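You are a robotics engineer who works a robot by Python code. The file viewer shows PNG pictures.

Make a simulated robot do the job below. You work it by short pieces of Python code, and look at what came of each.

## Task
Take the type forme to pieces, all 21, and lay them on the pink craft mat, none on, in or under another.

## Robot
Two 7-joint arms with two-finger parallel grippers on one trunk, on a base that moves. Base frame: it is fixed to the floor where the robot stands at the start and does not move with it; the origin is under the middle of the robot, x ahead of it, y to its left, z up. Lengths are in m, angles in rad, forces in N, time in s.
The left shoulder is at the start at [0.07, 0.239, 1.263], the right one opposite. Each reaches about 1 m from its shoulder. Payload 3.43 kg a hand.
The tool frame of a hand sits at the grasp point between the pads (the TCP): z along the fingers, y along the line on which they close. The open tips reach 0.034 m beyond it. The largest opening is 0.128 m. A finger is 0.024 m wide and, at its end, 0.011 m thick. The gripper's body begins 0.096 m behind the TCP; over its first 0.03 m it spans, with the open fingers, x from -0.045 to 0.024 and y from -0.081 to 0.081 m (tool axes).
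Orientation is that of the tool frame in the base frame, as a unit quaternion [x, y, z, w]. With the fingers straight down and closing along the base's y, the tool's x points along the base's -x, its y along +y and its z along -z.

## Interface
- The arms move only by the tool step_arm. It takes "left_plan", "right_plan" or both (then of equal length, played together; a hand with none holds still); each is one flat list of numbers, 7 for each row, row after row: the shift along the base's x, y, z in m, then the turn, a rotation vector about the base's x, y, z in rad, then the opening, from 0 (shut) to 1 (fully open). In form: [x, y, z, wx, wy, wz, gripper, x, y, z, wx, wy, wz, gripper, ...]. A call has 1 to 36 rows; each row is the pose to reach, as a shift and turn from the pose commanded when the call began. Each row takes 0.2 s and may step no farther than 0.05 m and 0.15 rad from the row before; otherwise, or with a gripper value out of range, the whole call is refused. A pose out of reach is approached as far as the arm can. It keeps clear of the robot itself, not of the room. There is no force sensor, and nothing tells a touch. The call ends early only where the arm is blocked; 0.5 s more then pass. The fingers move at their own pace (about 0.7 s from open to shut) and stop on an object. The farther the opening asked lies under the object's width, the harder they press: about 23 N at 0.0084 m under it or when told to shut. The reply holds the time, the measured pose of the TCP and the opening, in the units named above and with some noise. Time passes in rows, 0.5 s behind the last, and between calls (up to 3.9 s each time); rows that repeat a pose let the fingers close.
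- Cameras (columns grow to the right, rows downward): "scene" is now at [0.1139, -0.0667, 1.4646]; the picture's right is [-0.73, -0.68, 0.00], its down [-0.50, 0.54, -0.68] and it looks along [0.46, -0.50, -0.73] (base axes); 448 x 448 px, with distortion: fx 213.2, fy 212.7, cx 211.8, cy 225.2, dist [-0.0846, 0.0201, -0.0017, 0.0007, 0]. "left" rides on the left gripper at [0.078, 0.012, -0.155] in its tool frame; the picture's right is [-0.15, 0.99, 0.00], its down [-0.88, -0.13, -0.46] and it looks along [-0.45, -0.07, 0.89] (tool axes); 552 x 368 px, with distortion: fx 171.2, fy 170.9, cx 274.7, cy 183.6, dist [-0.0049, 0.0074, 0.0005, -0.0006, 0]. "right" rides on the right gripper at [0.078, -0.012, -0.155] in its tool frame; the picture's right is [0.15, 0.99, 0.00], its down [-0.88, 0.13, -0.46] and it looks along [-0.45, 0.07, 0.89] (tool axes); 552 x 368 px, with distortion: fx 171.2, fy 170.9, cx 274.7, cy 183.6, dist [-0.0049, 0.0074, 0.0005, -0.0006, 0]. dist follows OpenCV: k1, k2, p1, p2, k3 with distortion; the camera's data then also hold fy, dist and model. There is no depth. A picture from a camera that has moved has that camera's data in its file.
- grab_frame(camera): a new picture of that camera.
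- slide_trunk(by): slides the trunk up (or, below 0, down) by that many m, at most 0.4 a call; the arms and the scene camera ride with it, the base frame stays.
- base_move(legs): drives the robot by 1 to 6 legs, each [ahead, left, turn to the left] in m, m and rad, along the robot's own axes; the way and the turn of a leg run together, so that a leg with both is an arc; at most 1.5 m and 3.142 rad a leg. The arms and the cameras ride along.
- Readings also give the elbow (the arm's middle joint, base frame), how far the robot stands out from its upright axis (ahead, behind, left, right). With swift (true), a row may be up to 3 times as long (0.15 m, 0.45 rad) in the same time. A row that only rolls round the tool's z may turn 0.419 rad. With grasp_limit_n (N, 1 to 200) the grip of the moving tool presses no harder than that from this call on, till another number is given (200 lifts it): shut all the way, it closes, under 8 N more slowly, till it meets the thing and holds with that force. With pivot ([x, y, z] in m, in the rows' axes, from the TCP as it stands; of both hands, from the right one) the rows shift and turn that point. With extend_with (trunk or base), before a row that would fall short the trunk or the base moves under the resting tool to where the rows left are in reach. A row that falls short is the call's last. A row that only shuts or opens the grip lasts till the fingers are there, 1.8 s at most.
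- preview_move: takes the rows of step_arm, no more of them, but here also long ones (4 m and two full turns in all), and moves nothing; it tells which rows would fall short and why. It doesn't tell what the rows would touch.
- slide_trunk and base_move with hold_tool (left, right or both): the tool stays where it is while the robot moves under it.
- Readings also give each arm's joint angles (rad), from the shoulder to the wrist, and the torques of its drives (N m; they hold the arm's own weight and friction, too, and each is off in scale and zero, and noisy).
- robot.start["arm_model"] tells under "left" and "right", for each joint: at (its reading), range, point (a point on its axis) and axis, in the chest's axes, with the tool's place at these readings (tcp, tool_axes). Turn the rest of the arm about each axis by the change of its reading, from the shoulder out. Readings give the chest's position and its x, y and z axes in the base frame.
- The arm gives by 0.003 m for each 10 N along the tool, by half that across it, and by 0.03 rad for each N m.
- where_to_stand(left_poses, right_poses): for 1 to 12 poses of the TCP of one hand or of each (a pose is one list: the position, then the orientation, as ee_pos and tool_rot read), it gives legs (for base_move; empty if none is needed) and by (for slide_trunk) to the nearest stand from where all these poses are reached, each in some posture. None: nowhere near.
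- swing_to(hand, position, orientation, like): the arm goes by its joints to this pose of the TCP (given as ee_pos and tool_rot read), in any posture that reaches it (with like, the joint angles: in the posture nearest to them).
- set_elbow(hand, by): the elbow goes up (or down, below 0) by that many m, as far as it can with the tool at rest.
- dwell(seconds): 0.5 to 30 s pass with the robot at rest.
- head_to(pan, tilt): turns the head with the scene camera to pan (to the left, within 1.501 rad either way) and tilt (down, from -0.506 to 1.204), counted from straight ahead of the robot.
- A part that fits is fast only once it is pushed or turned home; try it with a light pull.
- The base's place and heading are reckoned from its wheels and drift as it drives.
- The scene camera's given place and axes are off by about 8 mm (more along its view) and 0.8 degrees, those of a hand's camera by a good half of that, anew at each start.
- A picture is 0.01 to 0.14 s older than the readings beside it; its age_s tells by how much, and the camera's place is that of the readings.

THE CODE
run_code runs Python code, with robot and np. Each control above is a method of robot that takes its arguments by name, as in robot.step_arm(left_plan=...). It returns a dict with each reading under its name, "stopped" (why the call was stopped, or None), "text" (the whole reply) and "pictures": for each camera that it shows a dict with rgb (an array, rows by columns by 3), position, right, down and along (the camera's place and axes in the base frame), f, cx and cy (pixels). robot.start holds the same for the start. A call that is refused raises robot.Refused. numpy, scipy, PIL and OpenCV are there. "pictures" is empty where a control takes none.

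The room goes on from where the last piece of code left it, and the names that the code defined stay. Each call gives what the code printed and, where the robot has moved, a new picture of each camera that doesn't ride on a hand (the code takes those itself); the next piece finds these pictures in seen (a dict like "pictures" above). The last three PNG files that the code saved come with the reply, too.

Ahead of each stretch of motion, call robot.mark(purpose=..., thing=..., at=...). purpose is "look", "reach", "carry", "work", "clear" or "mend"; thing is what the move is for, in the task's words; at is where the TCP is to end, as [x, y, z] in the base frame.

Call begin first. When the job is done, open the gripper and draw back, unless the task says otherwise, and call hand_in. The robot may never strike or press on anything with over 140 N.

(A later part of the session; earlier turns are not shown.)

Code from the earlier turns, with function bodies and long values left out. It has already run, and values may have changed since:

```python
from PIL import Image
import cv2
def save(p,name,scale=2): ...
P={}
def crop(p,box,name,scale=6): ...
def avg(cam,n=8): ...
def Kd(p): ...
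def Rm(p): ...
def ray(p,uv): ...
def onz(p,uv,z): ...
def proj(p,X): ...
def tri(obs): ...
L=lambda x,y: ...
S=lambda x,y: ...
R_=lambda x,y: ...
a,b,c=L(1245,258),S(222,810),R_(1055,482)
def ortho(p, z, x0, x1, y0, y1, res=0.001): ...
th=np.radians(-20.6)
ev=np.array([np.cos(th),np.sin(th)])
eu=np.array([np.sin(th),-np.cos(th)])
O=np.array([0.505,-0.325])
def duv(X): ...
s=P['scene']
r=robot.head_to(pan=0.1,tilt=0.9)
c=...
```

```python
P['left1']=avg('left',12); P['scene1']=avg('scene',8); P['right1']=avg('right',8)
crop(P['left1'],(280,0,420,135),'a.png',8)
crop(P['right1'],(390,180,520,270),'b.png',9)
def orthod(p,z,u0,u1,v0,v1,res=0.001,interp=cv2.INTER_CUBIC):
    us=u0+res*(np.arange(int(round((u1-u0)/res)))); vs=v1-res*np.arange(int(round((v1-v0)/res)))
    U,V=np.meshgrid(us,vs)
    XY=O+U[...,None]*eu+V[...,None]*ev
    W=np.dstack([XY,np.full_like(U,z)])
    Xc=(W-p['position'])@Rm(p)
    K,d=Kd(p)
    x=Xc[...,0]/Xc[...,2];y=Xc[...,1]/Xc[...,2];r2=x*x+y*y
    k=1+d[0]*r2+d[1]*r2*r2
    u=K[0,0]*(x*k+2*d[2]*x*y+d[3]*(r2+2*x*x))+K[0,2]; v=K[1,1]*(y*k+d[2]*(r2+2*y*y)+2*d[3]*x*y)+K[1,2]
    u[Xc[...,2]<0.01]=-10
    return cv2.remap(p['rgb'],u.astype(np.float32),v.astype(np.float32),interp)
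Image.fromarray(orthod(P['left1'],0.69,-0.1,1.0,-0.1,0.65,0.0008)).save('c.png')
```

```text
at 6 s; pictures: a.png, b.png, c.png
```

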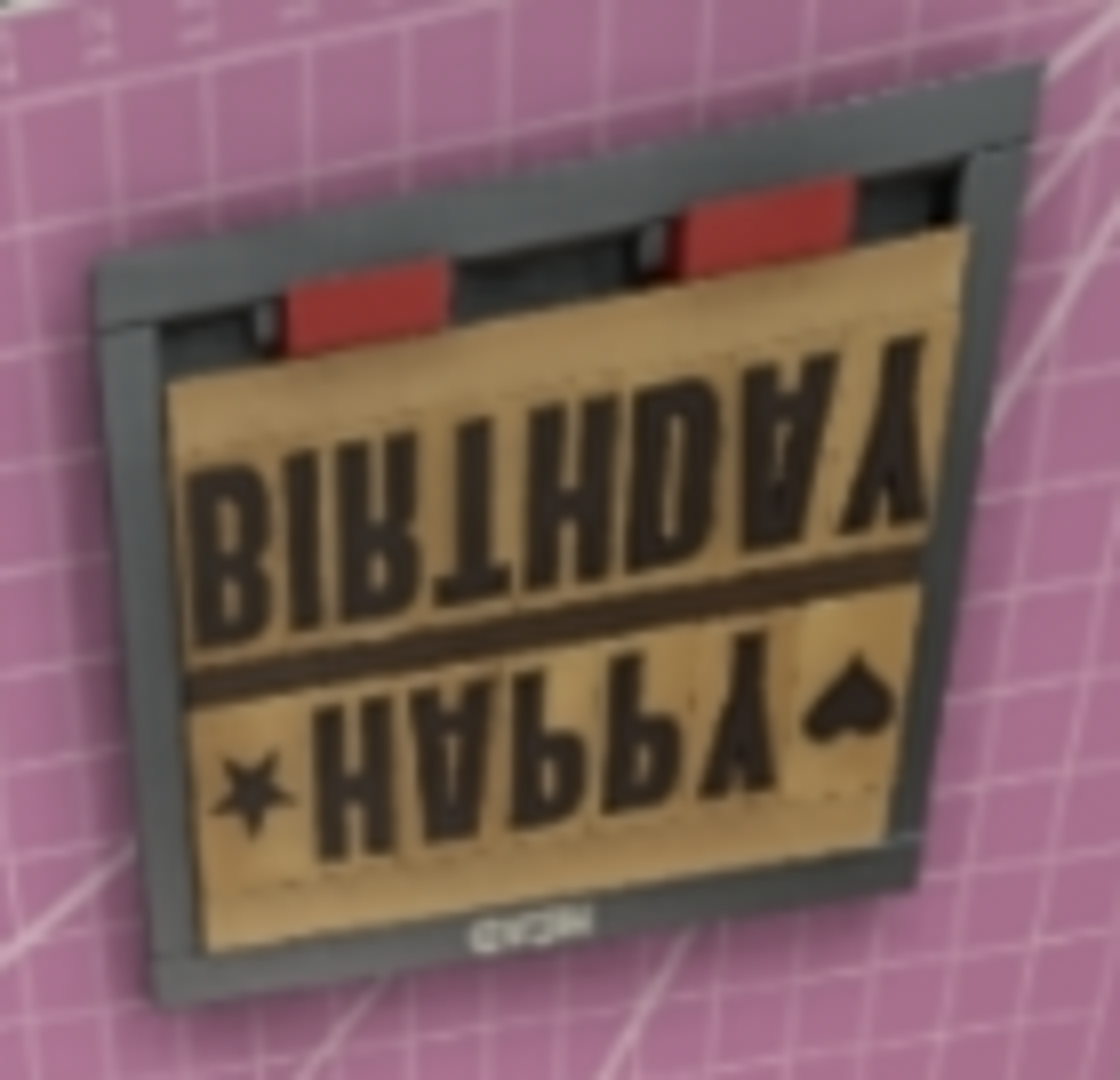

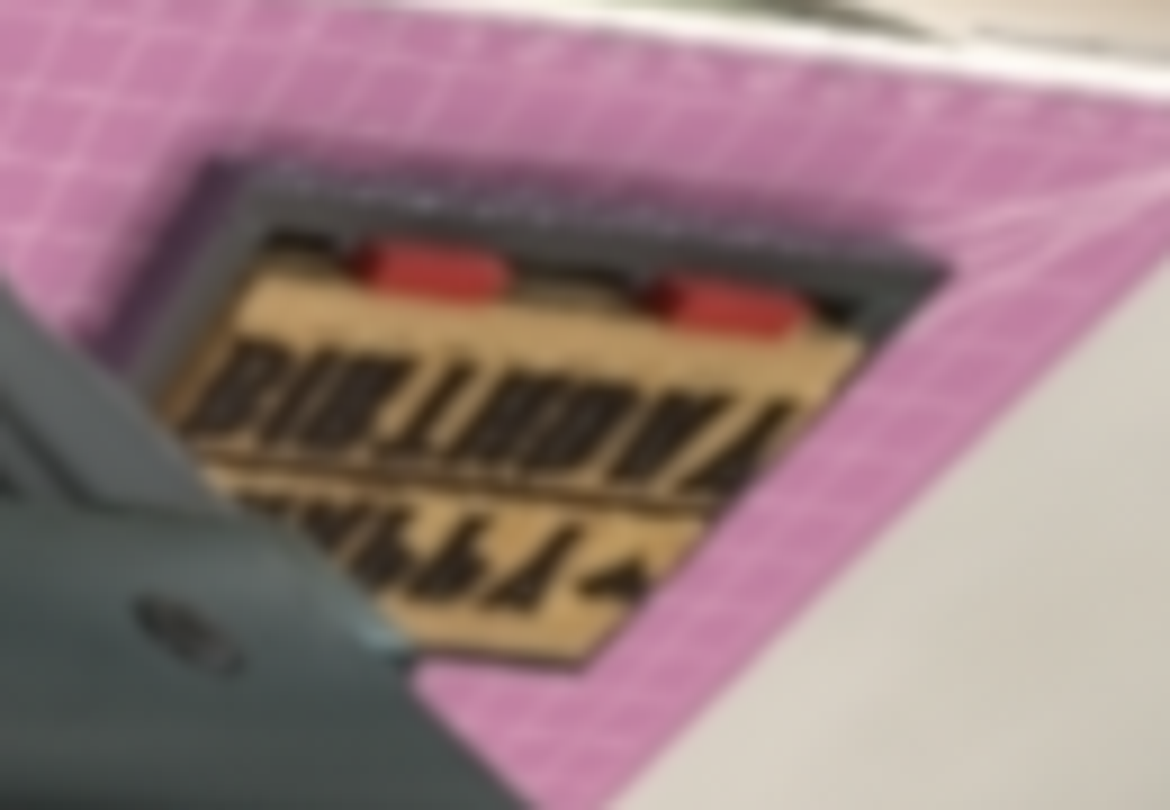

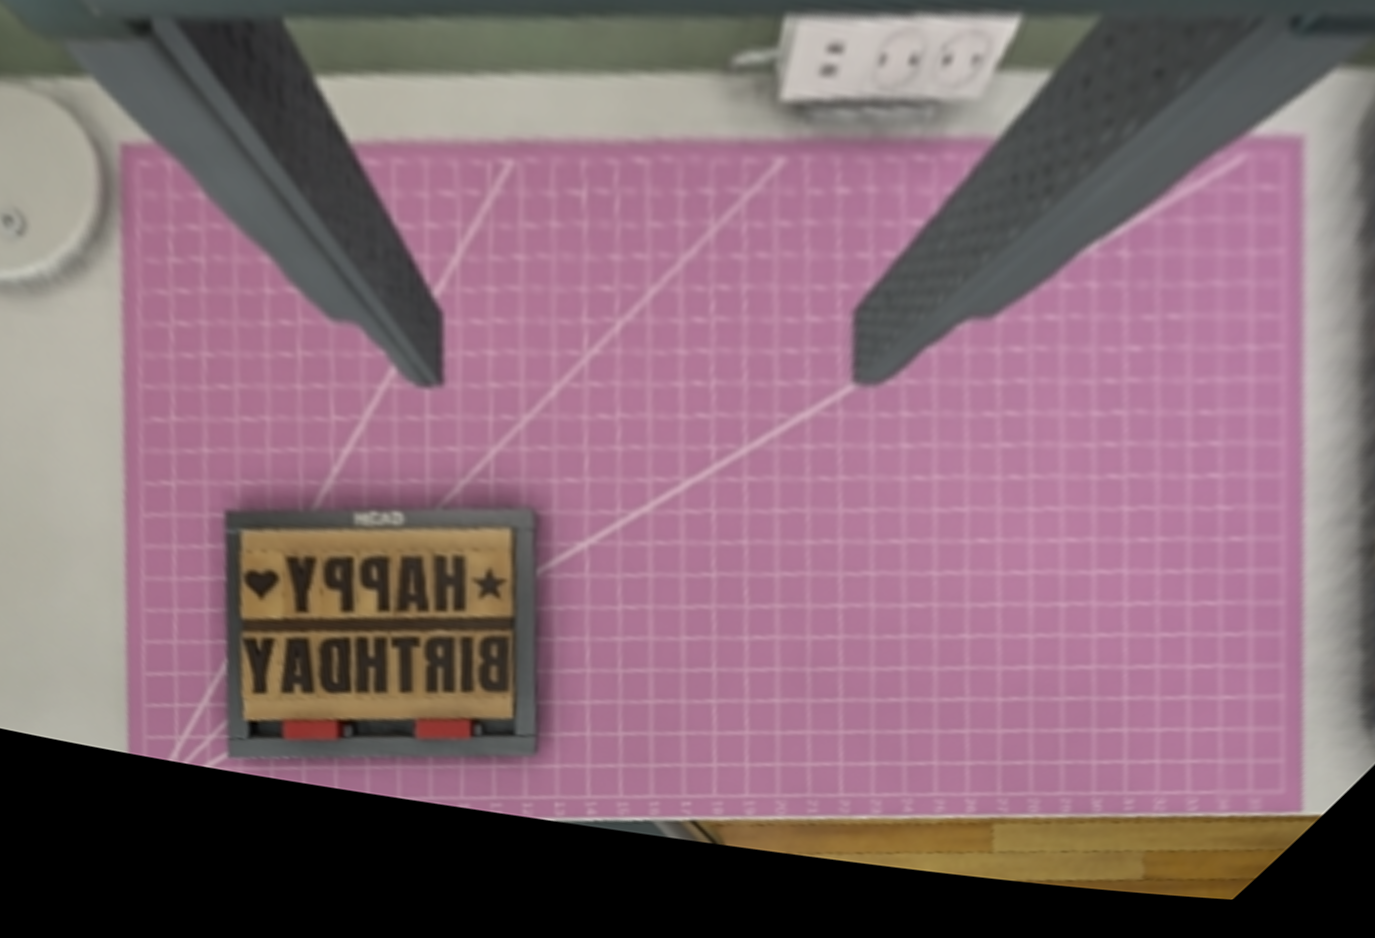

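```python
from scipy.spatial.transform import Rotation as Rot
from scipy.optimize import least_squares
from scipy.ndimage import map_coordinates, gaussian_filter
GS=0.0254
def T_(R,t):
    T=np.eye(4);T[:3,:3]=R;T[:3,3]=t;return T
def Tv(x): return T_(Rot.from_rotvec(x[3:6]).as_matrix(),x[:3])
def vT(T): return np.r_[T[:3,3],Rot.from_matrix(T[:3,:3]).as_rotvec()]
inv=np.linalg.inv
def Tcam(p): return T_(Rm(p),p['position'])
def cproj(p,T,X):
    K,d=Kd(p); X=np.asarray(X,float)
    Xc=(X-T[:3,3])@T[:3,:3]
    z=np.maximum(Xc[...,2],1e-3)
    x=Xc[...,0]/z;y=Xc[...,1]/z;r2=x*x+y*y
    k=1+d[0]*r2+d[1]*r2*r2
    u=K[0,0]*(x*k+2*d[2]*x*y+d[3]*(r2+2*x*x))+K[0,2]; v=K[1,1]*(y*k+d[2]*(r2+2*y*y)+2*d[3]*x*y)+K[1,2]
    return np.stack([u,v],-1)
def withT(p,T):
    q=dict(p); q['position']=T[:3,3].copy(); q['right'],q['down'],q['along']=T[:3,0].copy(),T[:3,1].copy(),T[:3,2].copy(); return q
def pinkmask(rgb):
    f=gaussian_filter(rgb.astype(float),(0.7,0.7,0)); r,g,b=f[...,0],f[...,1],f[...,2]
    return ((r-g)/(r+1)>0.12)&((b-g)/(r+1)>0.06)&(r>85)
def gridfit(p,T0,iters=(0.011,0.007,0.004,0.003),verbose=True,mincell=4.0):
    rgb=p['rgb']; G=gaussian_filter(rgb[...,1].astype(float),0.5); pm=cv2.erode(pinkmask(rgb).astype(np.uint8),np.ones((3,3),np.uint8)).astype(float)
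    H,W=G.shape
    pts=[];dirs=[]
    for i in range(0,37):
        for j in range(0,20):
            for f in (0.35,0.65): pts.append([i,j+f,0]);dirs.append([0,1,0])
    for j in range(0,21):
        for i in range(0,36):
            for f in (0.35,0.65): pts.append([i+f,j,0]);dirs.append([1,0,0])
    pts=np.array(pts,float);dirs=np.array(dirs,float)
    keep=np.ones(len(pts),bool)
    for a in (30,45,60):
        a=np.radians(a); keep&=np.abs(pts[:,0]*np.sin(a)-pts[:,1]*np.cos(a))>0.4
    pts=pts[keep]*GS;dirs=dirs[keep]; nrm=dirs[:,[1,0,2]]
    T=T0.copy()
    for w in iters:
        ss=np.linspace(-w,w,41)
        X=pts[:,None,:]+ss[None,:,None]*nrm[:,None,:]
        uv=cproj(p,T,X); zc=(pts-T[:3,3])@T[:3,2]
        ok=(zc>0.03)&(uv[...,0].min(1)>2)&(uv[...,0].max(1)<W-3)&(uv[...,1].min(1)>2)&(uv[...,1].max(1)<H-3)
        idx=np.where(ok)[0]; uv=uv[idx]
        prof=map_coordinates(G,[uv[...,1],uv[...,0]],order=3); m=map_coordinates(pm,[uv[...,1],uv[...,0]],order=0).min(1)>0.5
        prof=prof-(prof[:,:1]+(prof[:,-1:]-prof[:,:1])*np.linspace(0,1,41))
        k=prof.argmax(1); pk=prof.max(1)
        cell=np.linalg.norm(uv[:,-1]-uv[:,0],axis=1)/(2*w)*GS
        m&=(k>2)&(k<38)&(pk>2.0)&(cell>mincell)
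        idx=idx[m];prof=prof[m];pk=pk[m]
        wt=np.clip(prof-0.5*pk[:,None],0,None); s0=(wt*ss).sum(1)/wt.sum(1)
        Xp=pts[idx]; obs=cproj(p,T,Xp+s0[:,None]*nrm[idx])
        t=cproj(p,T,Xp+0.001*dirs[idx])-cproj(p,T,Xp); t/=np.linalg.norm(t,axis=1)[:,None]; n=np.c_[-t[:,1],t[:,0]]
        f=lambda x:((cproj(p,T@Tv(x),Xp)-obs)*n).sum(1)
        sol=least_squares(f,np.zeros(6),loss='soft_l1',f_scale=0.25,x_scale=[.001]*3+[.003]*3)
        T=T@Tv(sol.x)
    res=np.median(np.abs(sol.fun))
    if verbose: print('grid n',len(idx),'med res',round(res,3),'delta',vT(inv(T0)@T))
    return T,len(idx),res
Ob=O+0.017*eu+0.011*ev
a_=th-np.pi/2+np.radians(0.25)
TBM=T_(Rot.from_euler('z',a_).as_matrix(),[Ob[0],Ob[1],0.689])
TL1,_,_=gridfit(P['left1'],inv(TBM)@Tcam(P['left1']))
TBM_l=Tcam(P['left1'])@inv(TL1); print(TBM_l)
def orthom(p,z,u0,u1,v0,v1,res=0.001):
    us=u0+res*(np.arange(int(round((u1-u0)/res)))); vs=v1-res*np.arange(int(round((v1-v0)/res)))
    U,V=np.meshgrid(us,vs); W=np.dstack([U,V,np.full_like(U,z)])
    uv=cproj(p,Tcam(p),W).astype(np.float32)
    return cv2.remap(p['rgb'],uv[...,0],uv[...,1],cv2.INTER_CUBIC)
def gridshow(p,name):
    im=orthom(p,0,-0.05,0.97,-0.05,0.56,0.0008).copy()
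    for i in range(37):
        for j in range(21): cv2.circle(im,(int(round((i*GS+0.05)/0.0008)),int(round((0.56-j*GS)/0.0008))),1,(0,0,255),-1)
    Image.fromarray(im).save(name)
gridshow(withT(P['left1'],TL1),'a.png')
gridshow(withT(P['scene1'],inv(TBM)@Tcam(P['scene1'])),'b.png')
gridshow(withT(P['right1'],inv(TBM)@Tcam(P['right1'])),'c.png')
```

```text
grid n 2148 med res 0.052 delta [-0.0011  0.0039  0.0022  0.0078 -0.0036  0.0012]
[[-0.3452  0.9385 -0.0081  0.5088]
 [-0.9385 -0.3452  0.0015 -0.3424]
 [-0.0014  0.0081  1.      0.6884]
 [ 0.      0.      0.      1.    ]]
at 6 s; pictures: a.png, b.png, c.png
```

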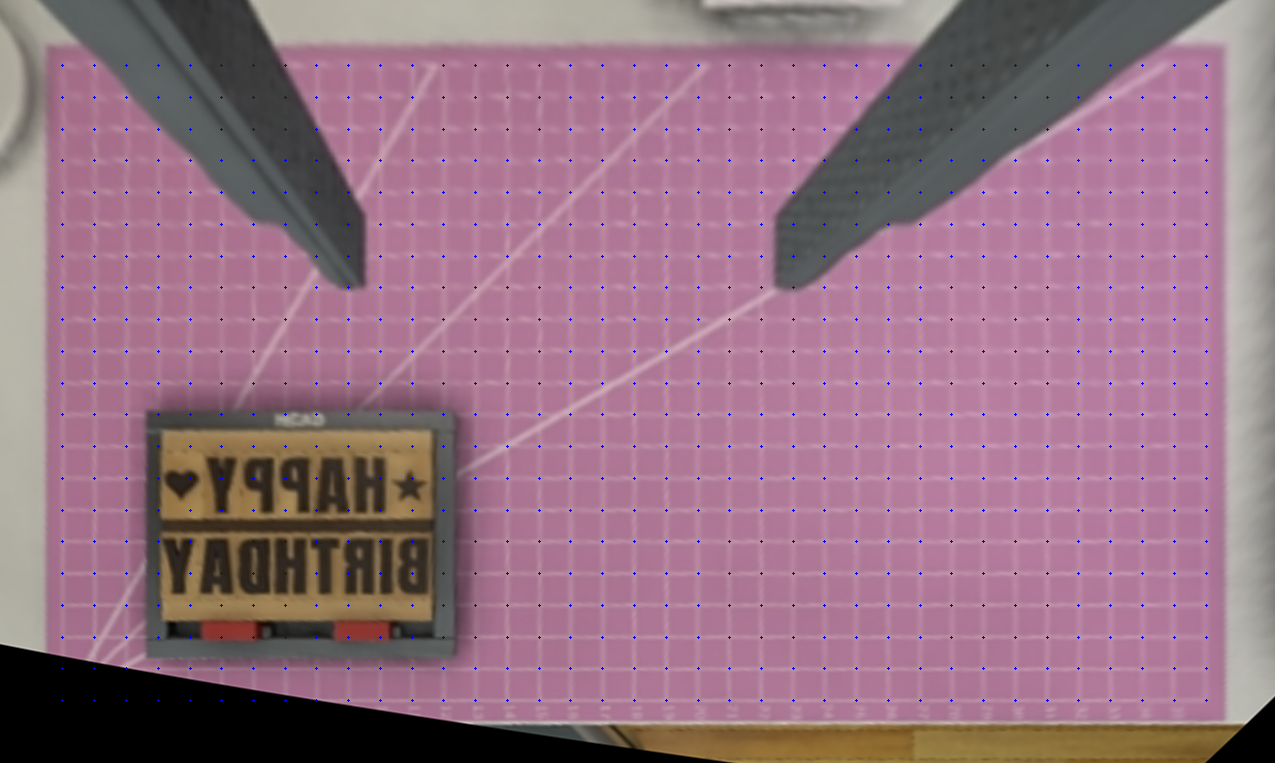

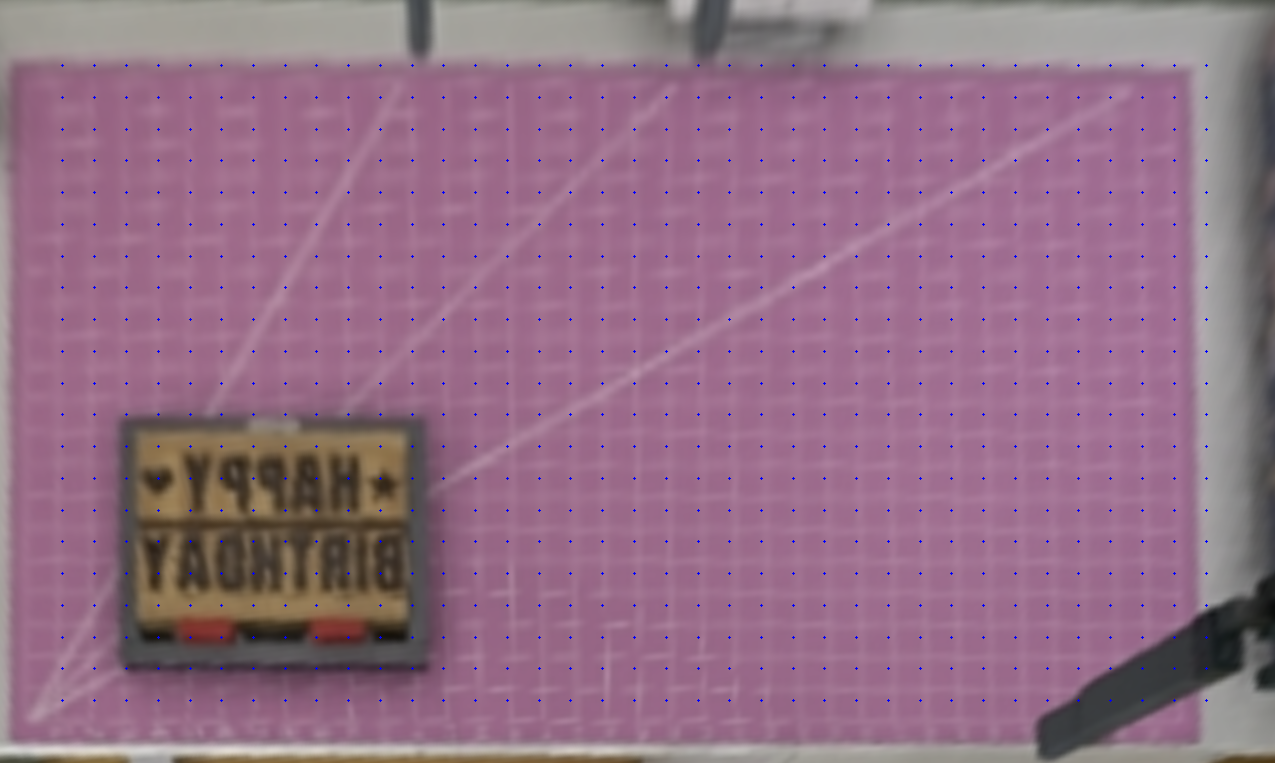

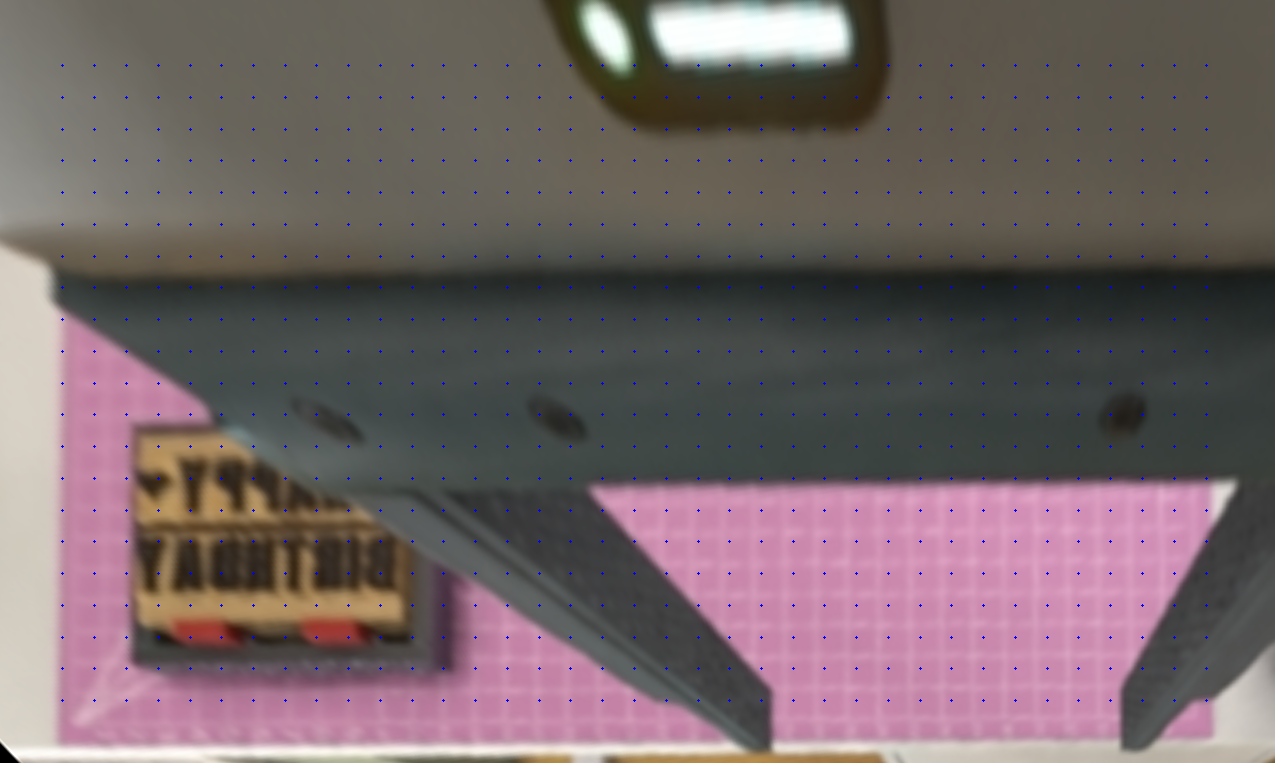

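```python
def shift(T,du,dv):
    T=T.copy();T[0,3]+=du;T[1,3]+=dv;return T
def snap(p,uv,T):
    X=onz(withT(p,T),uv,0); return shift(T,-X[0],-X[1])
V={}
V['l1']=withT(P['left1'],TL1)
T,_,_=gridfit(P['scene1'],shift(inv(TBM)@Tcam(P['scene1']),0.025,0.016),iters=(0.011,0.011,0.009,0.007),mincell=3);V['s1']=withT(P['scene1'],T)
T,_,_=gridfit(P['right1'],shift(inv(TBM)@Tcam(P['right1']),-0.007,0.018),iters=(0.011,0.011,0.009,0.007));V['r1']=withT(P['right1'],T)
for k,c,uv in [('l0','left',a[1]),('s0','scene',b[1]),('r0','right',(291.4,199.75))]:
    pp=P[c]; T0=snap(pp,uv if k!='l0' else (155.1,91.75),inv(TBM)@Tcam(pp))
    T,_,_=gridfit(pp,T0,iters=(0.011,0.011,0.009,0.007),mincell=3); V[k]=withT(pp,T)
for k,c in [('l1','left1'),('s1','scene1'),('r1','right1'),('l0','left'),('s0','scene'),('r0','right')]:
    print(k,V[k]['position'],vT(Tcam(P[c])@inv(Tcam(V[k]))))
ims=[orthom(V[k],0.025,0.04,0.36,0.0,0.26,0.0006) for k in ['l1','s1','r1','l0','s0','r0']]
Image.fromarray(np.vstack([np.hstack(ims[:3]),np.hstack(ims[3:])])).save('a.png')
```

```text
grid n 2126 med res 0.104 delta [-0.0131  0.0087  0.0091  0.0071  0.0134 -0.0045]
grid n 600 med res 0.206 delta [ 0.0215 -0.0125 -0.0016 -0.024  -0.0216  0.0058]
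grid n 851 med res 0.136 delta [-0.0015  0.0033  0.0041  0.0091 -0.0032  0.0024]
grid n 845 med res 0.059 delta [-0.0109  0.0072  0.0085  0.007   0.012  -0.0046]
grid n 912 med res 0.099 delta [-0.0014 -0.0038 -0.0035 -0.0055 -0.0004  0.0068]
l1 [0.3681 0.1564 0.4803] [ 0.5088 -0.3424  0.6884  0.0068 -0.0069 -1.9233]
s1 [ 0.3171 -0.2641  0.7564] [ 0.4972 -0.316   0.7033  0.0065  0.0164 -1.9212]
r1 [ 0.709  -0.1697  0.4091] [ 0.4797 -0.354   0.6984 -0.005   0.0338 -1.9107]
l0 [-0.29   -0.0466  0.4793] [ 0.5143 -0.343   0.6905  0.0092 -0.0057 -1.9224]
s0 [-0.1057 -0.4601  0.7645] [ 0.5128 -0.3138  0.6983  0.0128  0.0101 -1.9212]
r0 [ 0.1741 -0.2123  0.4159] [ 0.4984 -0.3349  0.6861 -0.0072  0.     -1.9197]
at 6 s; pictures: a.png
```

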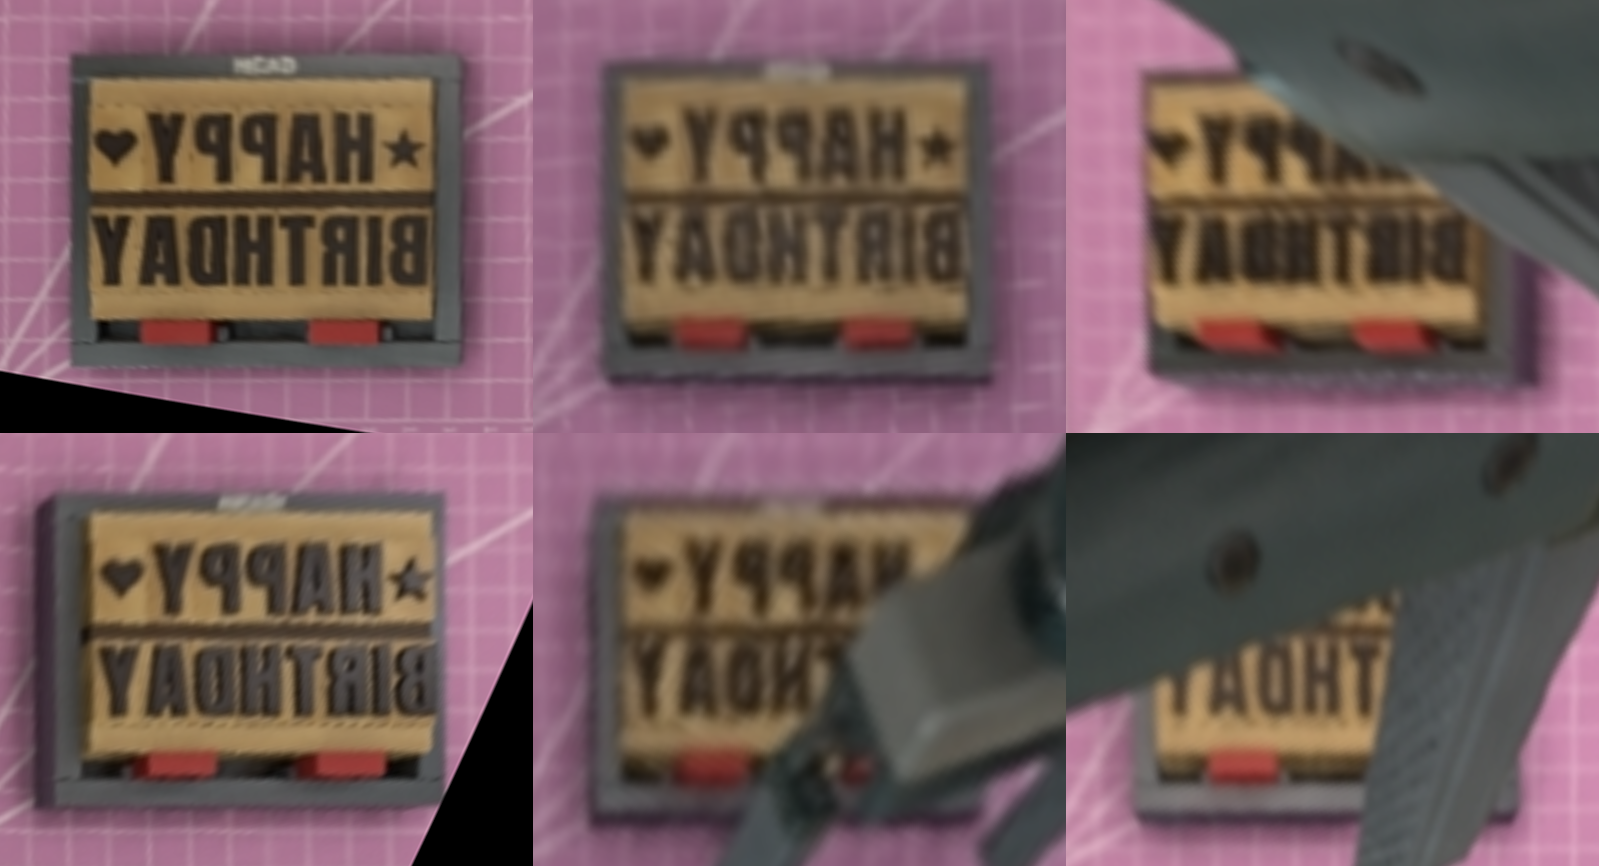

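```python
def Ttool(r,h): return T_(Rot.from_quat(r[h+'_tool_rot']).as_matrix(),r[h+'_ee_pos'])
rs=[robot.grab_frame(camera='left') for _ in range(10)]
Es=[vT(inv(Ttool(r,'left'))@Tcam(r['pictures']['left'])) for r in rs]
print(np.mean(Es,0),np.std(Es,0))
print(np.std([r['left_ee_pos'] for r in rs],0),np.std([r['pictures']['left']['position'] for r in rs],0))
E0={'left':Tv(np.mean(Es,0))}
rs2=[robot.grab_frame(camera='right') for _ in range(10)]
Es=[vT(inv(Ttool(r,'right'))@Tcam(r['pictures']['right'])) for r in rs2]
print(np.mean(Es,0),np.std(Es,0)); E0['right']=Tv(np.mean(Es,0))
print(rs[0].keys())
def fingerlines(w):
    ls=[]
    for s in (1,-1):
        y=s*w/2; y2=s*(w/2+0.011)
        ls+=[[[.012,y,-.06],[.012,y,.034]],[[.012,y,.034],[-.012,y,.034]],[[-.012,y,.034],[-.012,y,-.06]],[[.012,y,.034],[.012,y2,.034]],[[.012,y2,.034],[.012,y2,.02]]]
    return np.array(ls)
def overlay(p,T,lines,box,scale,col=(255,255,0),gamma=1.0):
    rgb=(255*(p['rgb']/255.)**gamma).astype(np.uint8)
    im=np.array(Image.fromarray(rgb).crop(box).resize((int((box[2]-box[0])*scale),int((box[3]-box[1])*scale)),Image.BICUBIC))
    for l in lines:
        X=np.linspace(l[0],l[1],12); uv=(cproj(p,T,X)-np.array(box[:2])+0.5)*scale-0.5
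        cv2.polylines(im,[np.round(np.clip(uv,-1e4,1e4)*8).astype(np.int32)],False,col,1,cv2.LINE_AA,3)
    return im
Image.fromarray(overlay(P['left1'],E0['left'],fingerlines(0.128),(150,140,410,260),5.5,gamma=0.7)).save('a.png')
Image.fromarray(overlay(P['right1'],E0['right'],fingerlines(0.128),(150,130,410,250),5.5,gamma=0.7)).save('b.png')
```

```text
Traceback (most recent call last):
  File "code10", line 4, in <module>
    Es=[vT(inv(Ttool(r,'left'))@Tcam(r['pictures']['left'])) for r in rs]
               ~~~~~^^^^^^^^^^
  File "code10", line 2, in Ttool
    def Ttool(r,h): return T_(Rot.from_quat(r[h+'_tool_rot']).as_matrix(),r[h+'_ee_pos'])
                                            ~^^^^^^^^^^^^^^^
KeyError: 'left_tool_rot'
at 6 s; pictures: none, as the robot has not moved
```

```python
print(rs[0].keys()); print(rs[0]['text'])
print(np.std([r['pictures']['left']['position'] for r in rs],0),np.std([r['pictures']['left']['along'] for r in rs],0))
print(r['text'] if 'left_ee_pos' in r else None)
print(r.keys())
for h in ['left','right']:
    print(inv(Ttool(robot.start,h))@Tcam(P[h]))
    print(inv(Ttool(r,h))@Tcam(P[h+'1']))
```

```text
dict_keys(['stopped', 'text', 'taken', 'pictures'])
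taken
[0. 0. 0.] [0. 0. 0.]
t: 5.6
left_ee_pos: [0.5917, -0.7776, 1.0141]
left_tool_rot: [0.178, 0.984, 0.001, -0.001]
left_width: 0.128
left_joint angles: [1.407, 0.07, -1.332, 1.328, 1.353, -1.749, 1.22]
left_joint torques: [26.4, -1.7, 9.41, 0.98, 0.02, 0.17, 0.16]
left_elbow: [0.5591, -0.4409, 1.2021]
right_ee_pos: [0.1667, -0.9895, 0.9476]
right_tool_rot: [0.179, 0.984, 0.001, -0.001]
right_width: 0.128
right_joint angles: [0.148, 1.543, -0.431, 2.517, -1.82, 1.429, -2.171]
right_joint torques: [6.46, 16.29, 6.65, 0.45, 0.07, -0.2, -0.24]
right_elbow: [-0.1234, -1.1531, 1.2403]
trunk travel left (down, up): [-0.743, 0.197]
robot x, y, heading: [0.0142, -0.4899, -0.356]
stands out: [0.694, 0.299, 0.311, 0.744]
chest position: [0.0167, -0.4949, 1.2616]
chest axes: [[0.9361, -0.3516, -0.0034], [0.3516, 0.9361, 0.0021], [0.0025, -0.0031, 1.0]]
head pan, tilt: [0.099, 0.901]
dict_keys(['stopped', 'text', 't', 'left_ee_pos', 'left_tool_rot', 'left_width', 'left_joint angles', 'left_joint torques', 'left_elbow', 'right_ee_pos', 'right_tool_rot', 'right_width', 'right_joint angles', 'right_joint torques', 'right_elbow', 'trunk travel left (down, up)', 'robot x, y, heading', 'stands out', 'chest position', 'chest axes', 'head pan, tilt', 'pictures'])
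[[-0.1466 -0.8799 -0.4519  0.0775]
 [ 0.9892 -0.1304 -0.0671  0.0117]
 [ 0.0002 -0.4569  0.8895 -0.155 ]
 [ 0.      0.      0.      1.    ]]
[[-0.1464 -0.8803 -0.4513  0.0761]
 [ 0.9892 -0.1312 -0.0649  0.0108]
 [-0.0021 -0.456   0.89   -0.1552]
 [ 0.      0.      0.      1.    ]]
[[ 0.1474 -0.8782 -0.455   0.0782]
 [ 0.9891  0.1311  0.0675 -0.0115]
 [ 0.0004 -0.46    0.8879 -0.1558]
 [ 0.      0.      0.      1.    ]]
[[ 0.1477 -0.8788 -0.4538  0.0762]
 [ 0.989   0.1317  0.0669 -0.0121]
 [ 0.0009 -0.4587  0.8886 -0.1545]
 [ 0.      0.      0.      1.    ]]
at 6 s; pictures: none, as the robot has not moved
```

```python
def mount(s):
    rt=np.array([-0.147*s,0.9891,0]); al=np.array([-0.453,-0.0673*s,0.889]); al/=np.linalg.norm(al); rt-=al*(rt@al); rt/=np.linalg.norm(rt)
    return T_(np.array([rt,np.cross(al,rt),al]).T,[0.078,0.012*s,-0.155])
E0={'left':mount(1),'right':mount(-1)}
def fingerlines(w):
    ls=[]
    for s in (1,-1):
        y=s*w/2; y2=s*(w/2+0.011)
        ls+=[[[.012,y,-.06],[.012,y,.034]],[[.012,y,.034],[-.012,y,.034]],[[-.012,y,.034],[-.012,y,-.06]],[[.012,y,.034],[.012,y2,.034]],[[.012,y2,.034],[.012,y2,.02]]]
    return np.array(ls)
def overlay(p,T,lines,box,scale,col=(255,255,0),gamma=1.0):
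    rgb=(255*(p['rgb']/255.)**gamma).astype(np.uint8)
    im=np.array(Image.fromarray(rgb).crop(box).resize((int((box[2]-box[0])*scale),int((box[3]-box[1])*scale)),Image.BICUBIC))
    for l in lines:
        X=np.linspace(l[0],l[1],12); uv=(cproj(p,T,X)-np.array(box[:2])+0.5)*scale-0.5
        cv2.polylines(im,[np.round(np.clip(uv,-1e4,1e4)*8).astype(np.int32)],False,col,1,cv2.LINE_AA,3)
    return im
Image.fromarray(overlay(P['left1'],E0['left'],fingerlines(0.128),(150,140,410,260),6,gamma=0.7)).save('a.png')
Image.fromarray(overlay(P['right1'],E0['right'],fingerlines(0.128),(150,130,410,250),6,gamma=0.7)).save('b.png')
```

```text
at 6 s; pictures: a.png, b.png
```

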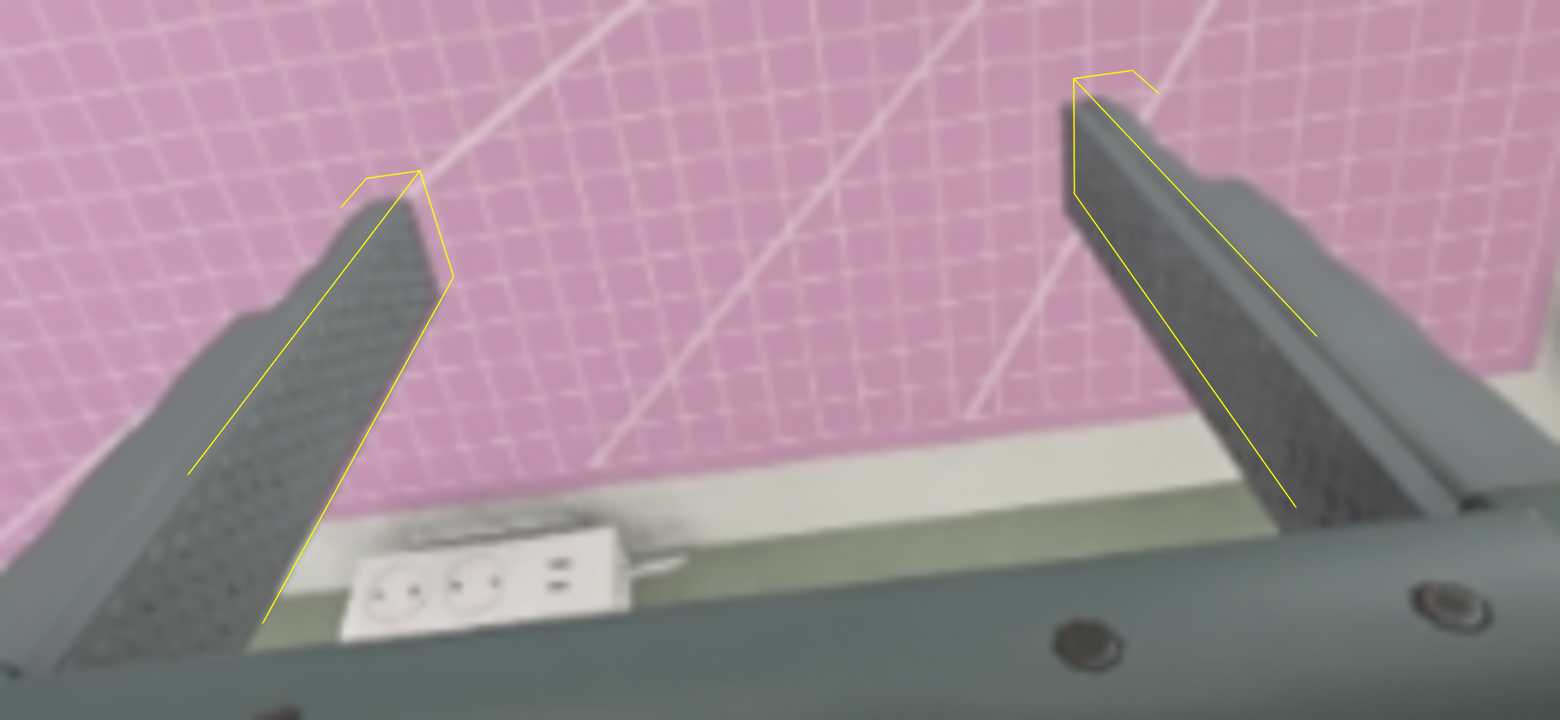

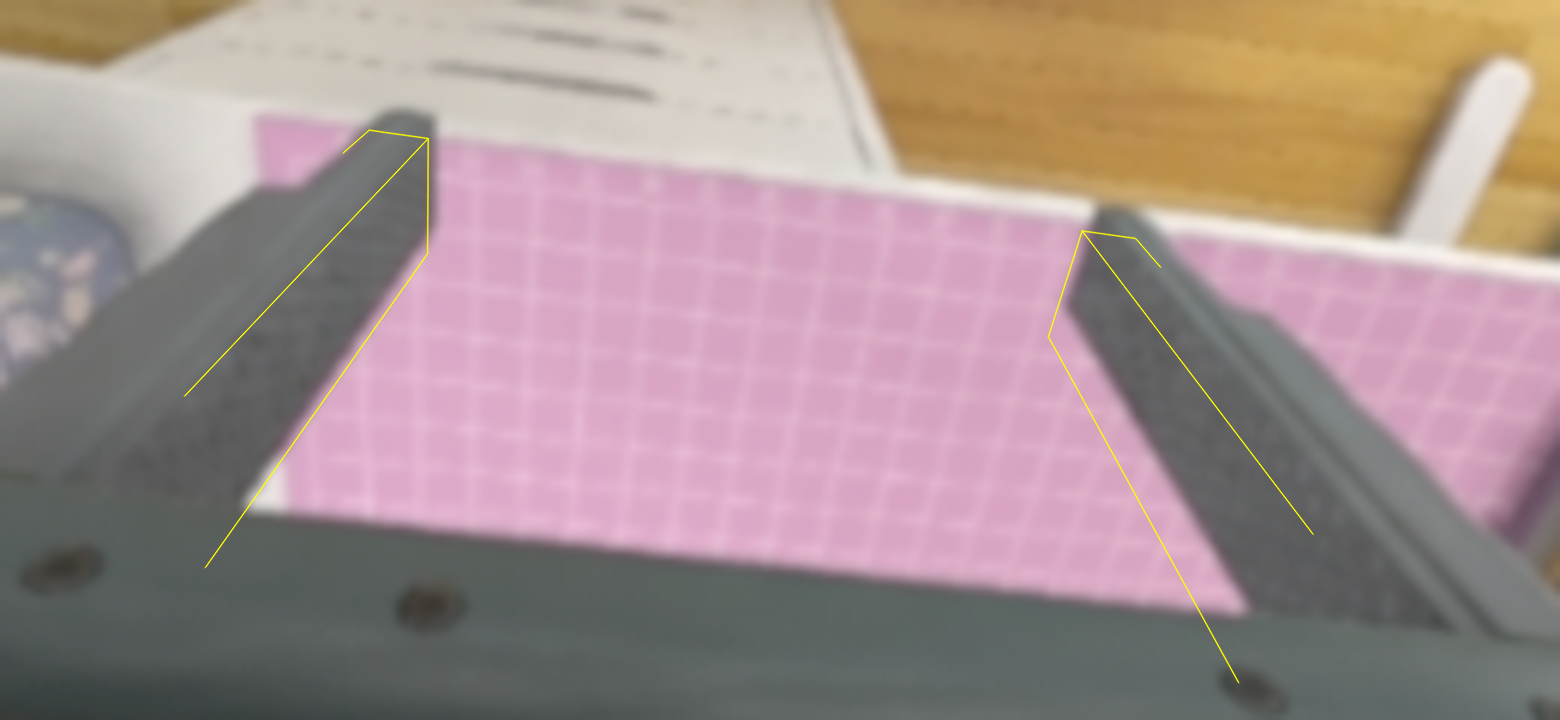

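```python
FC={'left':[],'right':[]}   # (point in tool frame, pixel)
def addfc(h,box,sc,w,px):
    for (x,s),q in zip([(.012,-1),(-.012,-1),(.012,1),(-.012,1)],px):
        if q is not None: FC[h].append((np.array([x,s*w/2,0.034]),np.array(box[:2])+(np.array(q)+0.5)/sc-0.5))
addfc('left',(150,140),6,0.128,[(409,197),(437,294),(1063,102),(1064,209)])
addfc('right',(150,130),6,0.128,[(436,116),(435,228),(1100,206),(1067,310)])
HE={'left':[(Ttool(r,'left'),TL1)],'right':[]}
TL0=(Ttool(robot.start,'left'),Tcam(V['l0']))
TR0=(Ttool(robot.start,'right'),Tcam(V['r0']))
def calib(h,extra=[],verbose=True):
    p=P[h]; X=np.array([f[0] for f in FC[h]]); U=np.array([f[1] for f in FC[h]])
    def f(x):
        E=E0[h]@Tv(x[:6]); res=[x[:3]/0.004,x[3:6]/0.008,((cproj(p,E,X)-U)/0.35).ravel()]
        B=T_(Rot.from_euler('z',x[9]).as_matrix(),x[6:9])
        for Tt,Tc in HE[h]:
            d=vT(inv(Tt)@B@Tc@inv(E)); res+=[d[:3]/0.0012,d[3:]/0.003]
        for Tt,Tc in extra:
            res.append(((Tt@E@inv(Tc))[:2,2])/0.003)
        return np.concatenate(res)
    sol=least_squares(f,np.r_[np.zeros(6),0.5088,-0.3424,0.688,-1.923],x_scale=0.001)
    x=sol.x; E=E0[h]@Tv(x[:6]); B=T_(Rot.from_euler('z',x[9]).as_matrix(),x[6:9])
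    if verbose:
        print(h,'dE',x[:6],'E pos',E[:3,3],'B',x[6:],'cost',round(sol.cost,1)); print('px res',np.round(cproj(p,E,X)-U,2).tolist())
    return E,B
E={};B={}
E['left'],B['left']=calib('left',[TL0])
E['right'],_=calib('right',[TR0])
TBM=B['left']
TIP=T_(np.eye(3),[0,0,0.034])
print('tip in mat',(TL1@inv(E['left'])@TIP))
print('robot in mat',inv(TBM)@np.array([0.0142,-0.49,0,1]))
RD=np.array([[0,-1,0],[-1,0,0],[0,0,-1.]]).T   # tool straight down, camera toward the robot, closing along u
def pose(u,v,z,yaw=0,tilt=(0,0)):
    R=Rot.from_rotvec([tilt[0],tilt[1],0]).as_matrix()@Rot.from_euler('z',yaw).as_matrix()@RD
    return T_(R,[u,v,z])@inv(TIP)
def pq(Tm):
    T=TBM@Tm; return list(T[:3,3])+list(Rot.from_matrix(T[:3,:3]).as_quat())
print(robot.where_to_stand(left_poses=[pq(pose(*a)) for a in [(0.1,0.06,0.02,0),(0.1,0.18,0.02,np.pi/2),(0.3,0.18,0.02,np.pi/2),(0.3,0.1,0.02,-np.pi/2),(0.6,0.05,0.02,0),(0.5,0.2,0.02,0),(0.3,0.33,0.02,0)]]))
```

```text
left dE [ 0.0027 -0.0023  0.0009  0.0094 -0.0019  0.0021] E pos [ 0.0793  0.0149 -0.1532] B [ 0.5047 -0.3368  0.6872 -1.9267] cost 11.9
px res [[-0.39, -0.8], [0.69, 0.63], [-0.19, -0.55], [-0.04, 0.76]]
right dE [-0.0026  0.003   0.0028 -0.0075 -0.0007  0.0054] E pos [ 0.0737 -0.014  -0.1538] B [ 0.5088 -0.3424  0.688  -1.923 ] cost 5.0
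px res [[0.03, -0.51], [0.16, 0.5], [0.03, -0.32], [-0.26, 0.41]]
tip in mat [[-0.002  -1.     -0.0019  0.3828]
 [-1.      0.002  -0.0029  0.235 ]
 [ 0.003   0.0019 -1.      0.2929]
 [ 0.      0.      0.      1.    ]]
robot in mat [ 0.3145 -0.4064 -0.6872  1.    ]
{'stopped': None, 'text': 'legs: [[0.15, -0.075, 0.0]]\nby: 0.0', 'legs': [[0.15, -0.075, 0.0]], 'by': 0.0, 'pictures': {}}
at 6 s; pictures: scene
```

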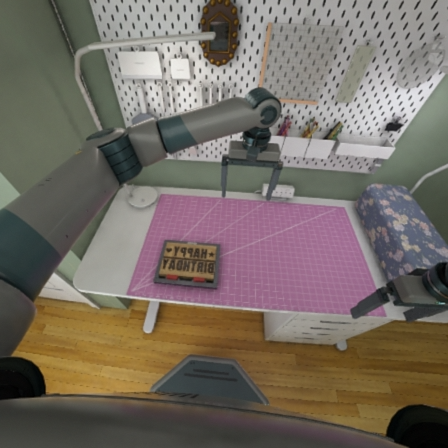

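```python
AM=robot.start['arm_model']
def fk(h,q,allp=False):
    m=AM[h]; T=np.eye(4); pts=[]
    for i in range(7):
        ax=np.array(m['axis'][i]);ax/=np.linalg.norm(ax);pt=np.array(m['point'][i])
        pts.append(T[:3,:3]@pt+T[:3,3])
        R=Rot.from_rotvec(ax*(q[i]-m['at'][i])).as_matrix(); T=T@T_(R,pt-R@pt)
    T=T@T_(np.array(m['tool_axes']).T,m['tcp'])
    return (T,np.array(pts)) if allp else T
for h in ['left','right']:
    pts=np.array(AM[h]['point']); print(h,np.linalg.norm(pts[3]-pts[1]),np.linalg.norm(pts[5]-pts[3]),np.array(AM[h]['tcp'])-pts[5])
def ik(h,Tc,q0):
    rg=np.array(AM[h]['range'])
    f=lambda q:np.r_[vT(inv(Tc)@fk(h,q))*np.array([1,1,1,.3,.3,.3]),0.001*(q-q0)]
    s=least_squares(f,np.clip(q0,rg[:,0]+.03,rg[:,1]-.03),bounds=(rg[:,0]+.02,rg[:,1]-.02),max_nfev=40)
    return s.x,np.linalg.norm(s.fun[:6])
def chestT(u,v,z): return T_(Rot.from_euler('z',np.pi/2).as_matrix(),[u,v,z])
ql=np.array(r['left_joint angles'])
for cu,cv_,cz in [(0.3145,-0.406,0.575),(0.3145,-0.406,0.42),(0.36,-0.33,0.42)]:
    print(cu,cv_,cz)
    for v in [0.35,0.28,0.2,0.12,0.04]:
        row=[]
        for u in [0.03,0.1,0.2,0.3,0.4,0.5,0.6,0.7]:
            s=''
            for yaw in (-np.pi/2,0,np.pi/2):
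                q,e=ik('left',inv(chestT(cu,cv_,cz))@pose(u,v,0.015,yaw),ql+np.r_[np.zeros(6),yaw]); s+='.' if e>0.002 else ('o' if q[3]<0.5 else 'X')
            row.append(s)
        print(v,row)
```

```text
left 0.4296265587693573 0.3381954020976631 [ 0.0013 -0.0007 -0.236 ]
right 0.4296564441504398 0.33815267261992765 [ 0.0014 -0.0008 -0.2359]
0.3145 -0.406 0.575
0.35 ['XXX', 'XXX', 'ooo', '...', '...', '...', '...', '...']
0.28 ['XXX', 'XXX', 'XXX', 'XXX', 'ooo', '...', '...', '...']
0.2 ['XXX', 'XXX', 'XXX', 'XXX', 'XXX', 'XXX', '...', '...']
0.12 ['XXX', 'XXX', 'XXX', 'XXX', 'XXX', 'XXX', '...', '...']
0.04 ['XXX', 'XXX', 'XXX', 'XXX', 'XXX', 'XXX', '...', '...']
0.3145 -0.406 0.42
0.35 ['XXX', 'XXX', 'XXX', 'XXX', '...', '...', '...', '...']
0.28 ['XXX', 'XXX', 'XXX', 'XXX', 'XXX', '...', '...', '...']
0.2 ['XXX', 'XXX', 'XXX', 'XXX', 'XXX', 'XXX', '...', '...']
0.12 ['XXX', 'XXX', 'XXX', 'XXX', 'XXX', 'XXX', '...', '...']
0.04 ['XXX', 'XXX', 'XXX', 'XX.', 'XX.', 'XX.', 'XX.', '...']
0.36 -0.33 0.42
0.35 ['XXX', 'XXX', 'XXX', 'XXX', 'XXX', 'XXX', '...', '...']
0.28 ['XXX', 'XXX', 'XXX', 'XXX', 'XXX', 'XXX', 'XX.', '...']
0.2 ['XXX', 'XXX', 'XXX', 'XXX', 'XXX', 'XXX', 'XXX', '...']
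0.12 ['XXX', 'XXX', 'XXX', 'XX.', 'XX.', 'XX.', 'XXX', '...']
0.04 ['XXX', 'XXX', 'XX.', 'XX.', 'XX.', 'XX.', 'XX.', '...']
at 6 s; pictures: none, as the robot has not moved
```

```python
from scipy.spatial.transform import Slerp
import pickle
CMD={}; OP={'left':1.0,'right':1.0}; LAST={'r':r}
for h in ['left','right']:
    T=Ttool(r,h); yaw=np.arctan2(-T[1,0],-T[0,0])
    CMD[h]=T_(Rot.from_euler('z',yaw).as_matrix()@np.diag([-1,1,-1.]),T[:3,3])
def rowsof(h,Ts,ops):
    out=[]
    for T,o in zip(Ts,ops):
        out+=list(T[:3,3]-CMD[h][:3,3])+list(Rot.from_matrix(T[:3,:3]@CMD[h][:3,:3].T).as_rotvec())+[float(np.clip(o,0,1))]
    return [float(x) for x in out]
def lerpT(A,Bm,s):
    rv=Rot.from_matrix(Bm[:3,:3]@A[:3,:3].T).as_rotvec()
    a=A@TIP;b=Bm@TIP
    return T_(Rot.from_rotvec(rv*s).as_matrix()@A[:3,:3],a[:3,3]*(1-s)+b[:3,3]*s)@inv(TIP)
def build(h,segs):
    # segs: (base pose or None, width or None, rows or None, [ease])
    Ts=[];ops=[];A=CMD[h];o=OP[h]
    for sg in segs:
        Bm,w,n=sg[:3]; ease=len(sg)>3 and sg[3]
        if Bm is None: Bm=A
        o2=o if w is None else w/0.128
        d=np.linalg.norm(Bm[:3,3]-A[:3,3]); an=np.linalg.norm(Rot.from_matrix(Bm[:3,:3]@A[:3,:3].T).as_rotvec())
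        k=1.45 if ease else 1.0
        n=max(n or 1,int(np.ceil(k*d/0.045)),int(np.ceil(k*an/0.14)))
        for i in range(1,n+1):
            s=i/n
            if ease: s=0.85*(3*s*s-2*s**3)+0.15*s
            Ts.append(lerpT(A,Bm,s)); ops.append(o+(o2-o)*i/n)
        A=Bm;o=o2
    return Ts,ops
def run(plans,**kw):
    n=max(len(v[0]) for v in plans.values()); args={}
    for h,(Ts,ops) in plans.items():
        Ts=Ts+[Ts[-1]]*(n-len(Ts)); ops=ops+[ops[-1]]*(n-len(ops)); args[h+'_plan']=rowsof(h,Ts,ops)
    rr=robot.step_arm(**args,**kw); LAST['r']=rr
    for h,(Ts,ops) in plans.items():
        CMD[h]=Ts[-1];OP[h]=ops[-1]
        e=vT(inv(TBM)@Ttool(rr,h)@TIP)[:3]; c=vT(inv(TBM)@CMD[h]@TIP)[:3]
        print(h,'t',rr['t'],'rows',n,'tip(meas)',e,'err mm',np.round((e-c)*1e3,1),'w',rr[h+'_width'])
    if rr['stopped']: print('STOPPED',rr['stopped'],rr['text'])
    return rr
def go(h,segs,**kw): return run({h:build(h,segs)},**kw)
def M(*a,**k): return TBM@pose(*a,**k)
def mark(purpose,thing,T): robot.mark(purpose=purpose,thing=thing,at=[round(float(x),4) for x in T[:3,3]])
SH=[]
def look(h,n=6,add=True,iters=(0.009,0.005,0.003,0.002)):
    p=avg(h,n); Tt=Ttool(LAST['r'],h)
    T,cnt,res=gridfit(p,inv(TBM)@Tt@E[h],iters=iters,verbose=False)
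    q=withT(p,T); q['Tt']=Tt; q['h']=h; q['w']=LAST['r'][h+'_width']; q['cmd']=CMD[h].copy(); SH.append(q)
    tool=T@inv(E[h]); q['tool']=tool
    c=inv(TBM)@CMD[h]
    if add and cnt>150 and res<0.25: HE[h].append((Tt,T))
    print('look',len(SH)-1,h,'n',cnt,'res %.2f'%res,'tip',(tool@TIP)[:3,3],'vs cmd mm',np.round(((tool@TIP)[:3,3]-(c@TIP)[:3,3])*1e3,1),'rot',np.round(Rot.from_matrix(tool[:3,:3]@c[:3,:3].T).as_rotvec(),4))
    return q
mark('reach','right quoin',M(0.247,0.054,0.020))
rr=go('left',[(M(0.247,0.054,0.060),0.066,10,True)])
q=look('left',10); save(q,'a.png',2.5)
crop(q,(220,100,500,250),'b.png',5.5)
```

```text
left t 8.9 rows 11 tip(meas) [0.2459 0.0537 0.0604] err mm [-1.1 -0.3  0.4] w 0.0659
look 0 left n 748 res 0.04 tip [0.2462 0.0518 0.0594] vs cmd mm [-0.8 -2.2 -0.6] rot [-0.0016  0.0049 -0.0013]
at 9 s; pictures: scene, a.png, b.png
```

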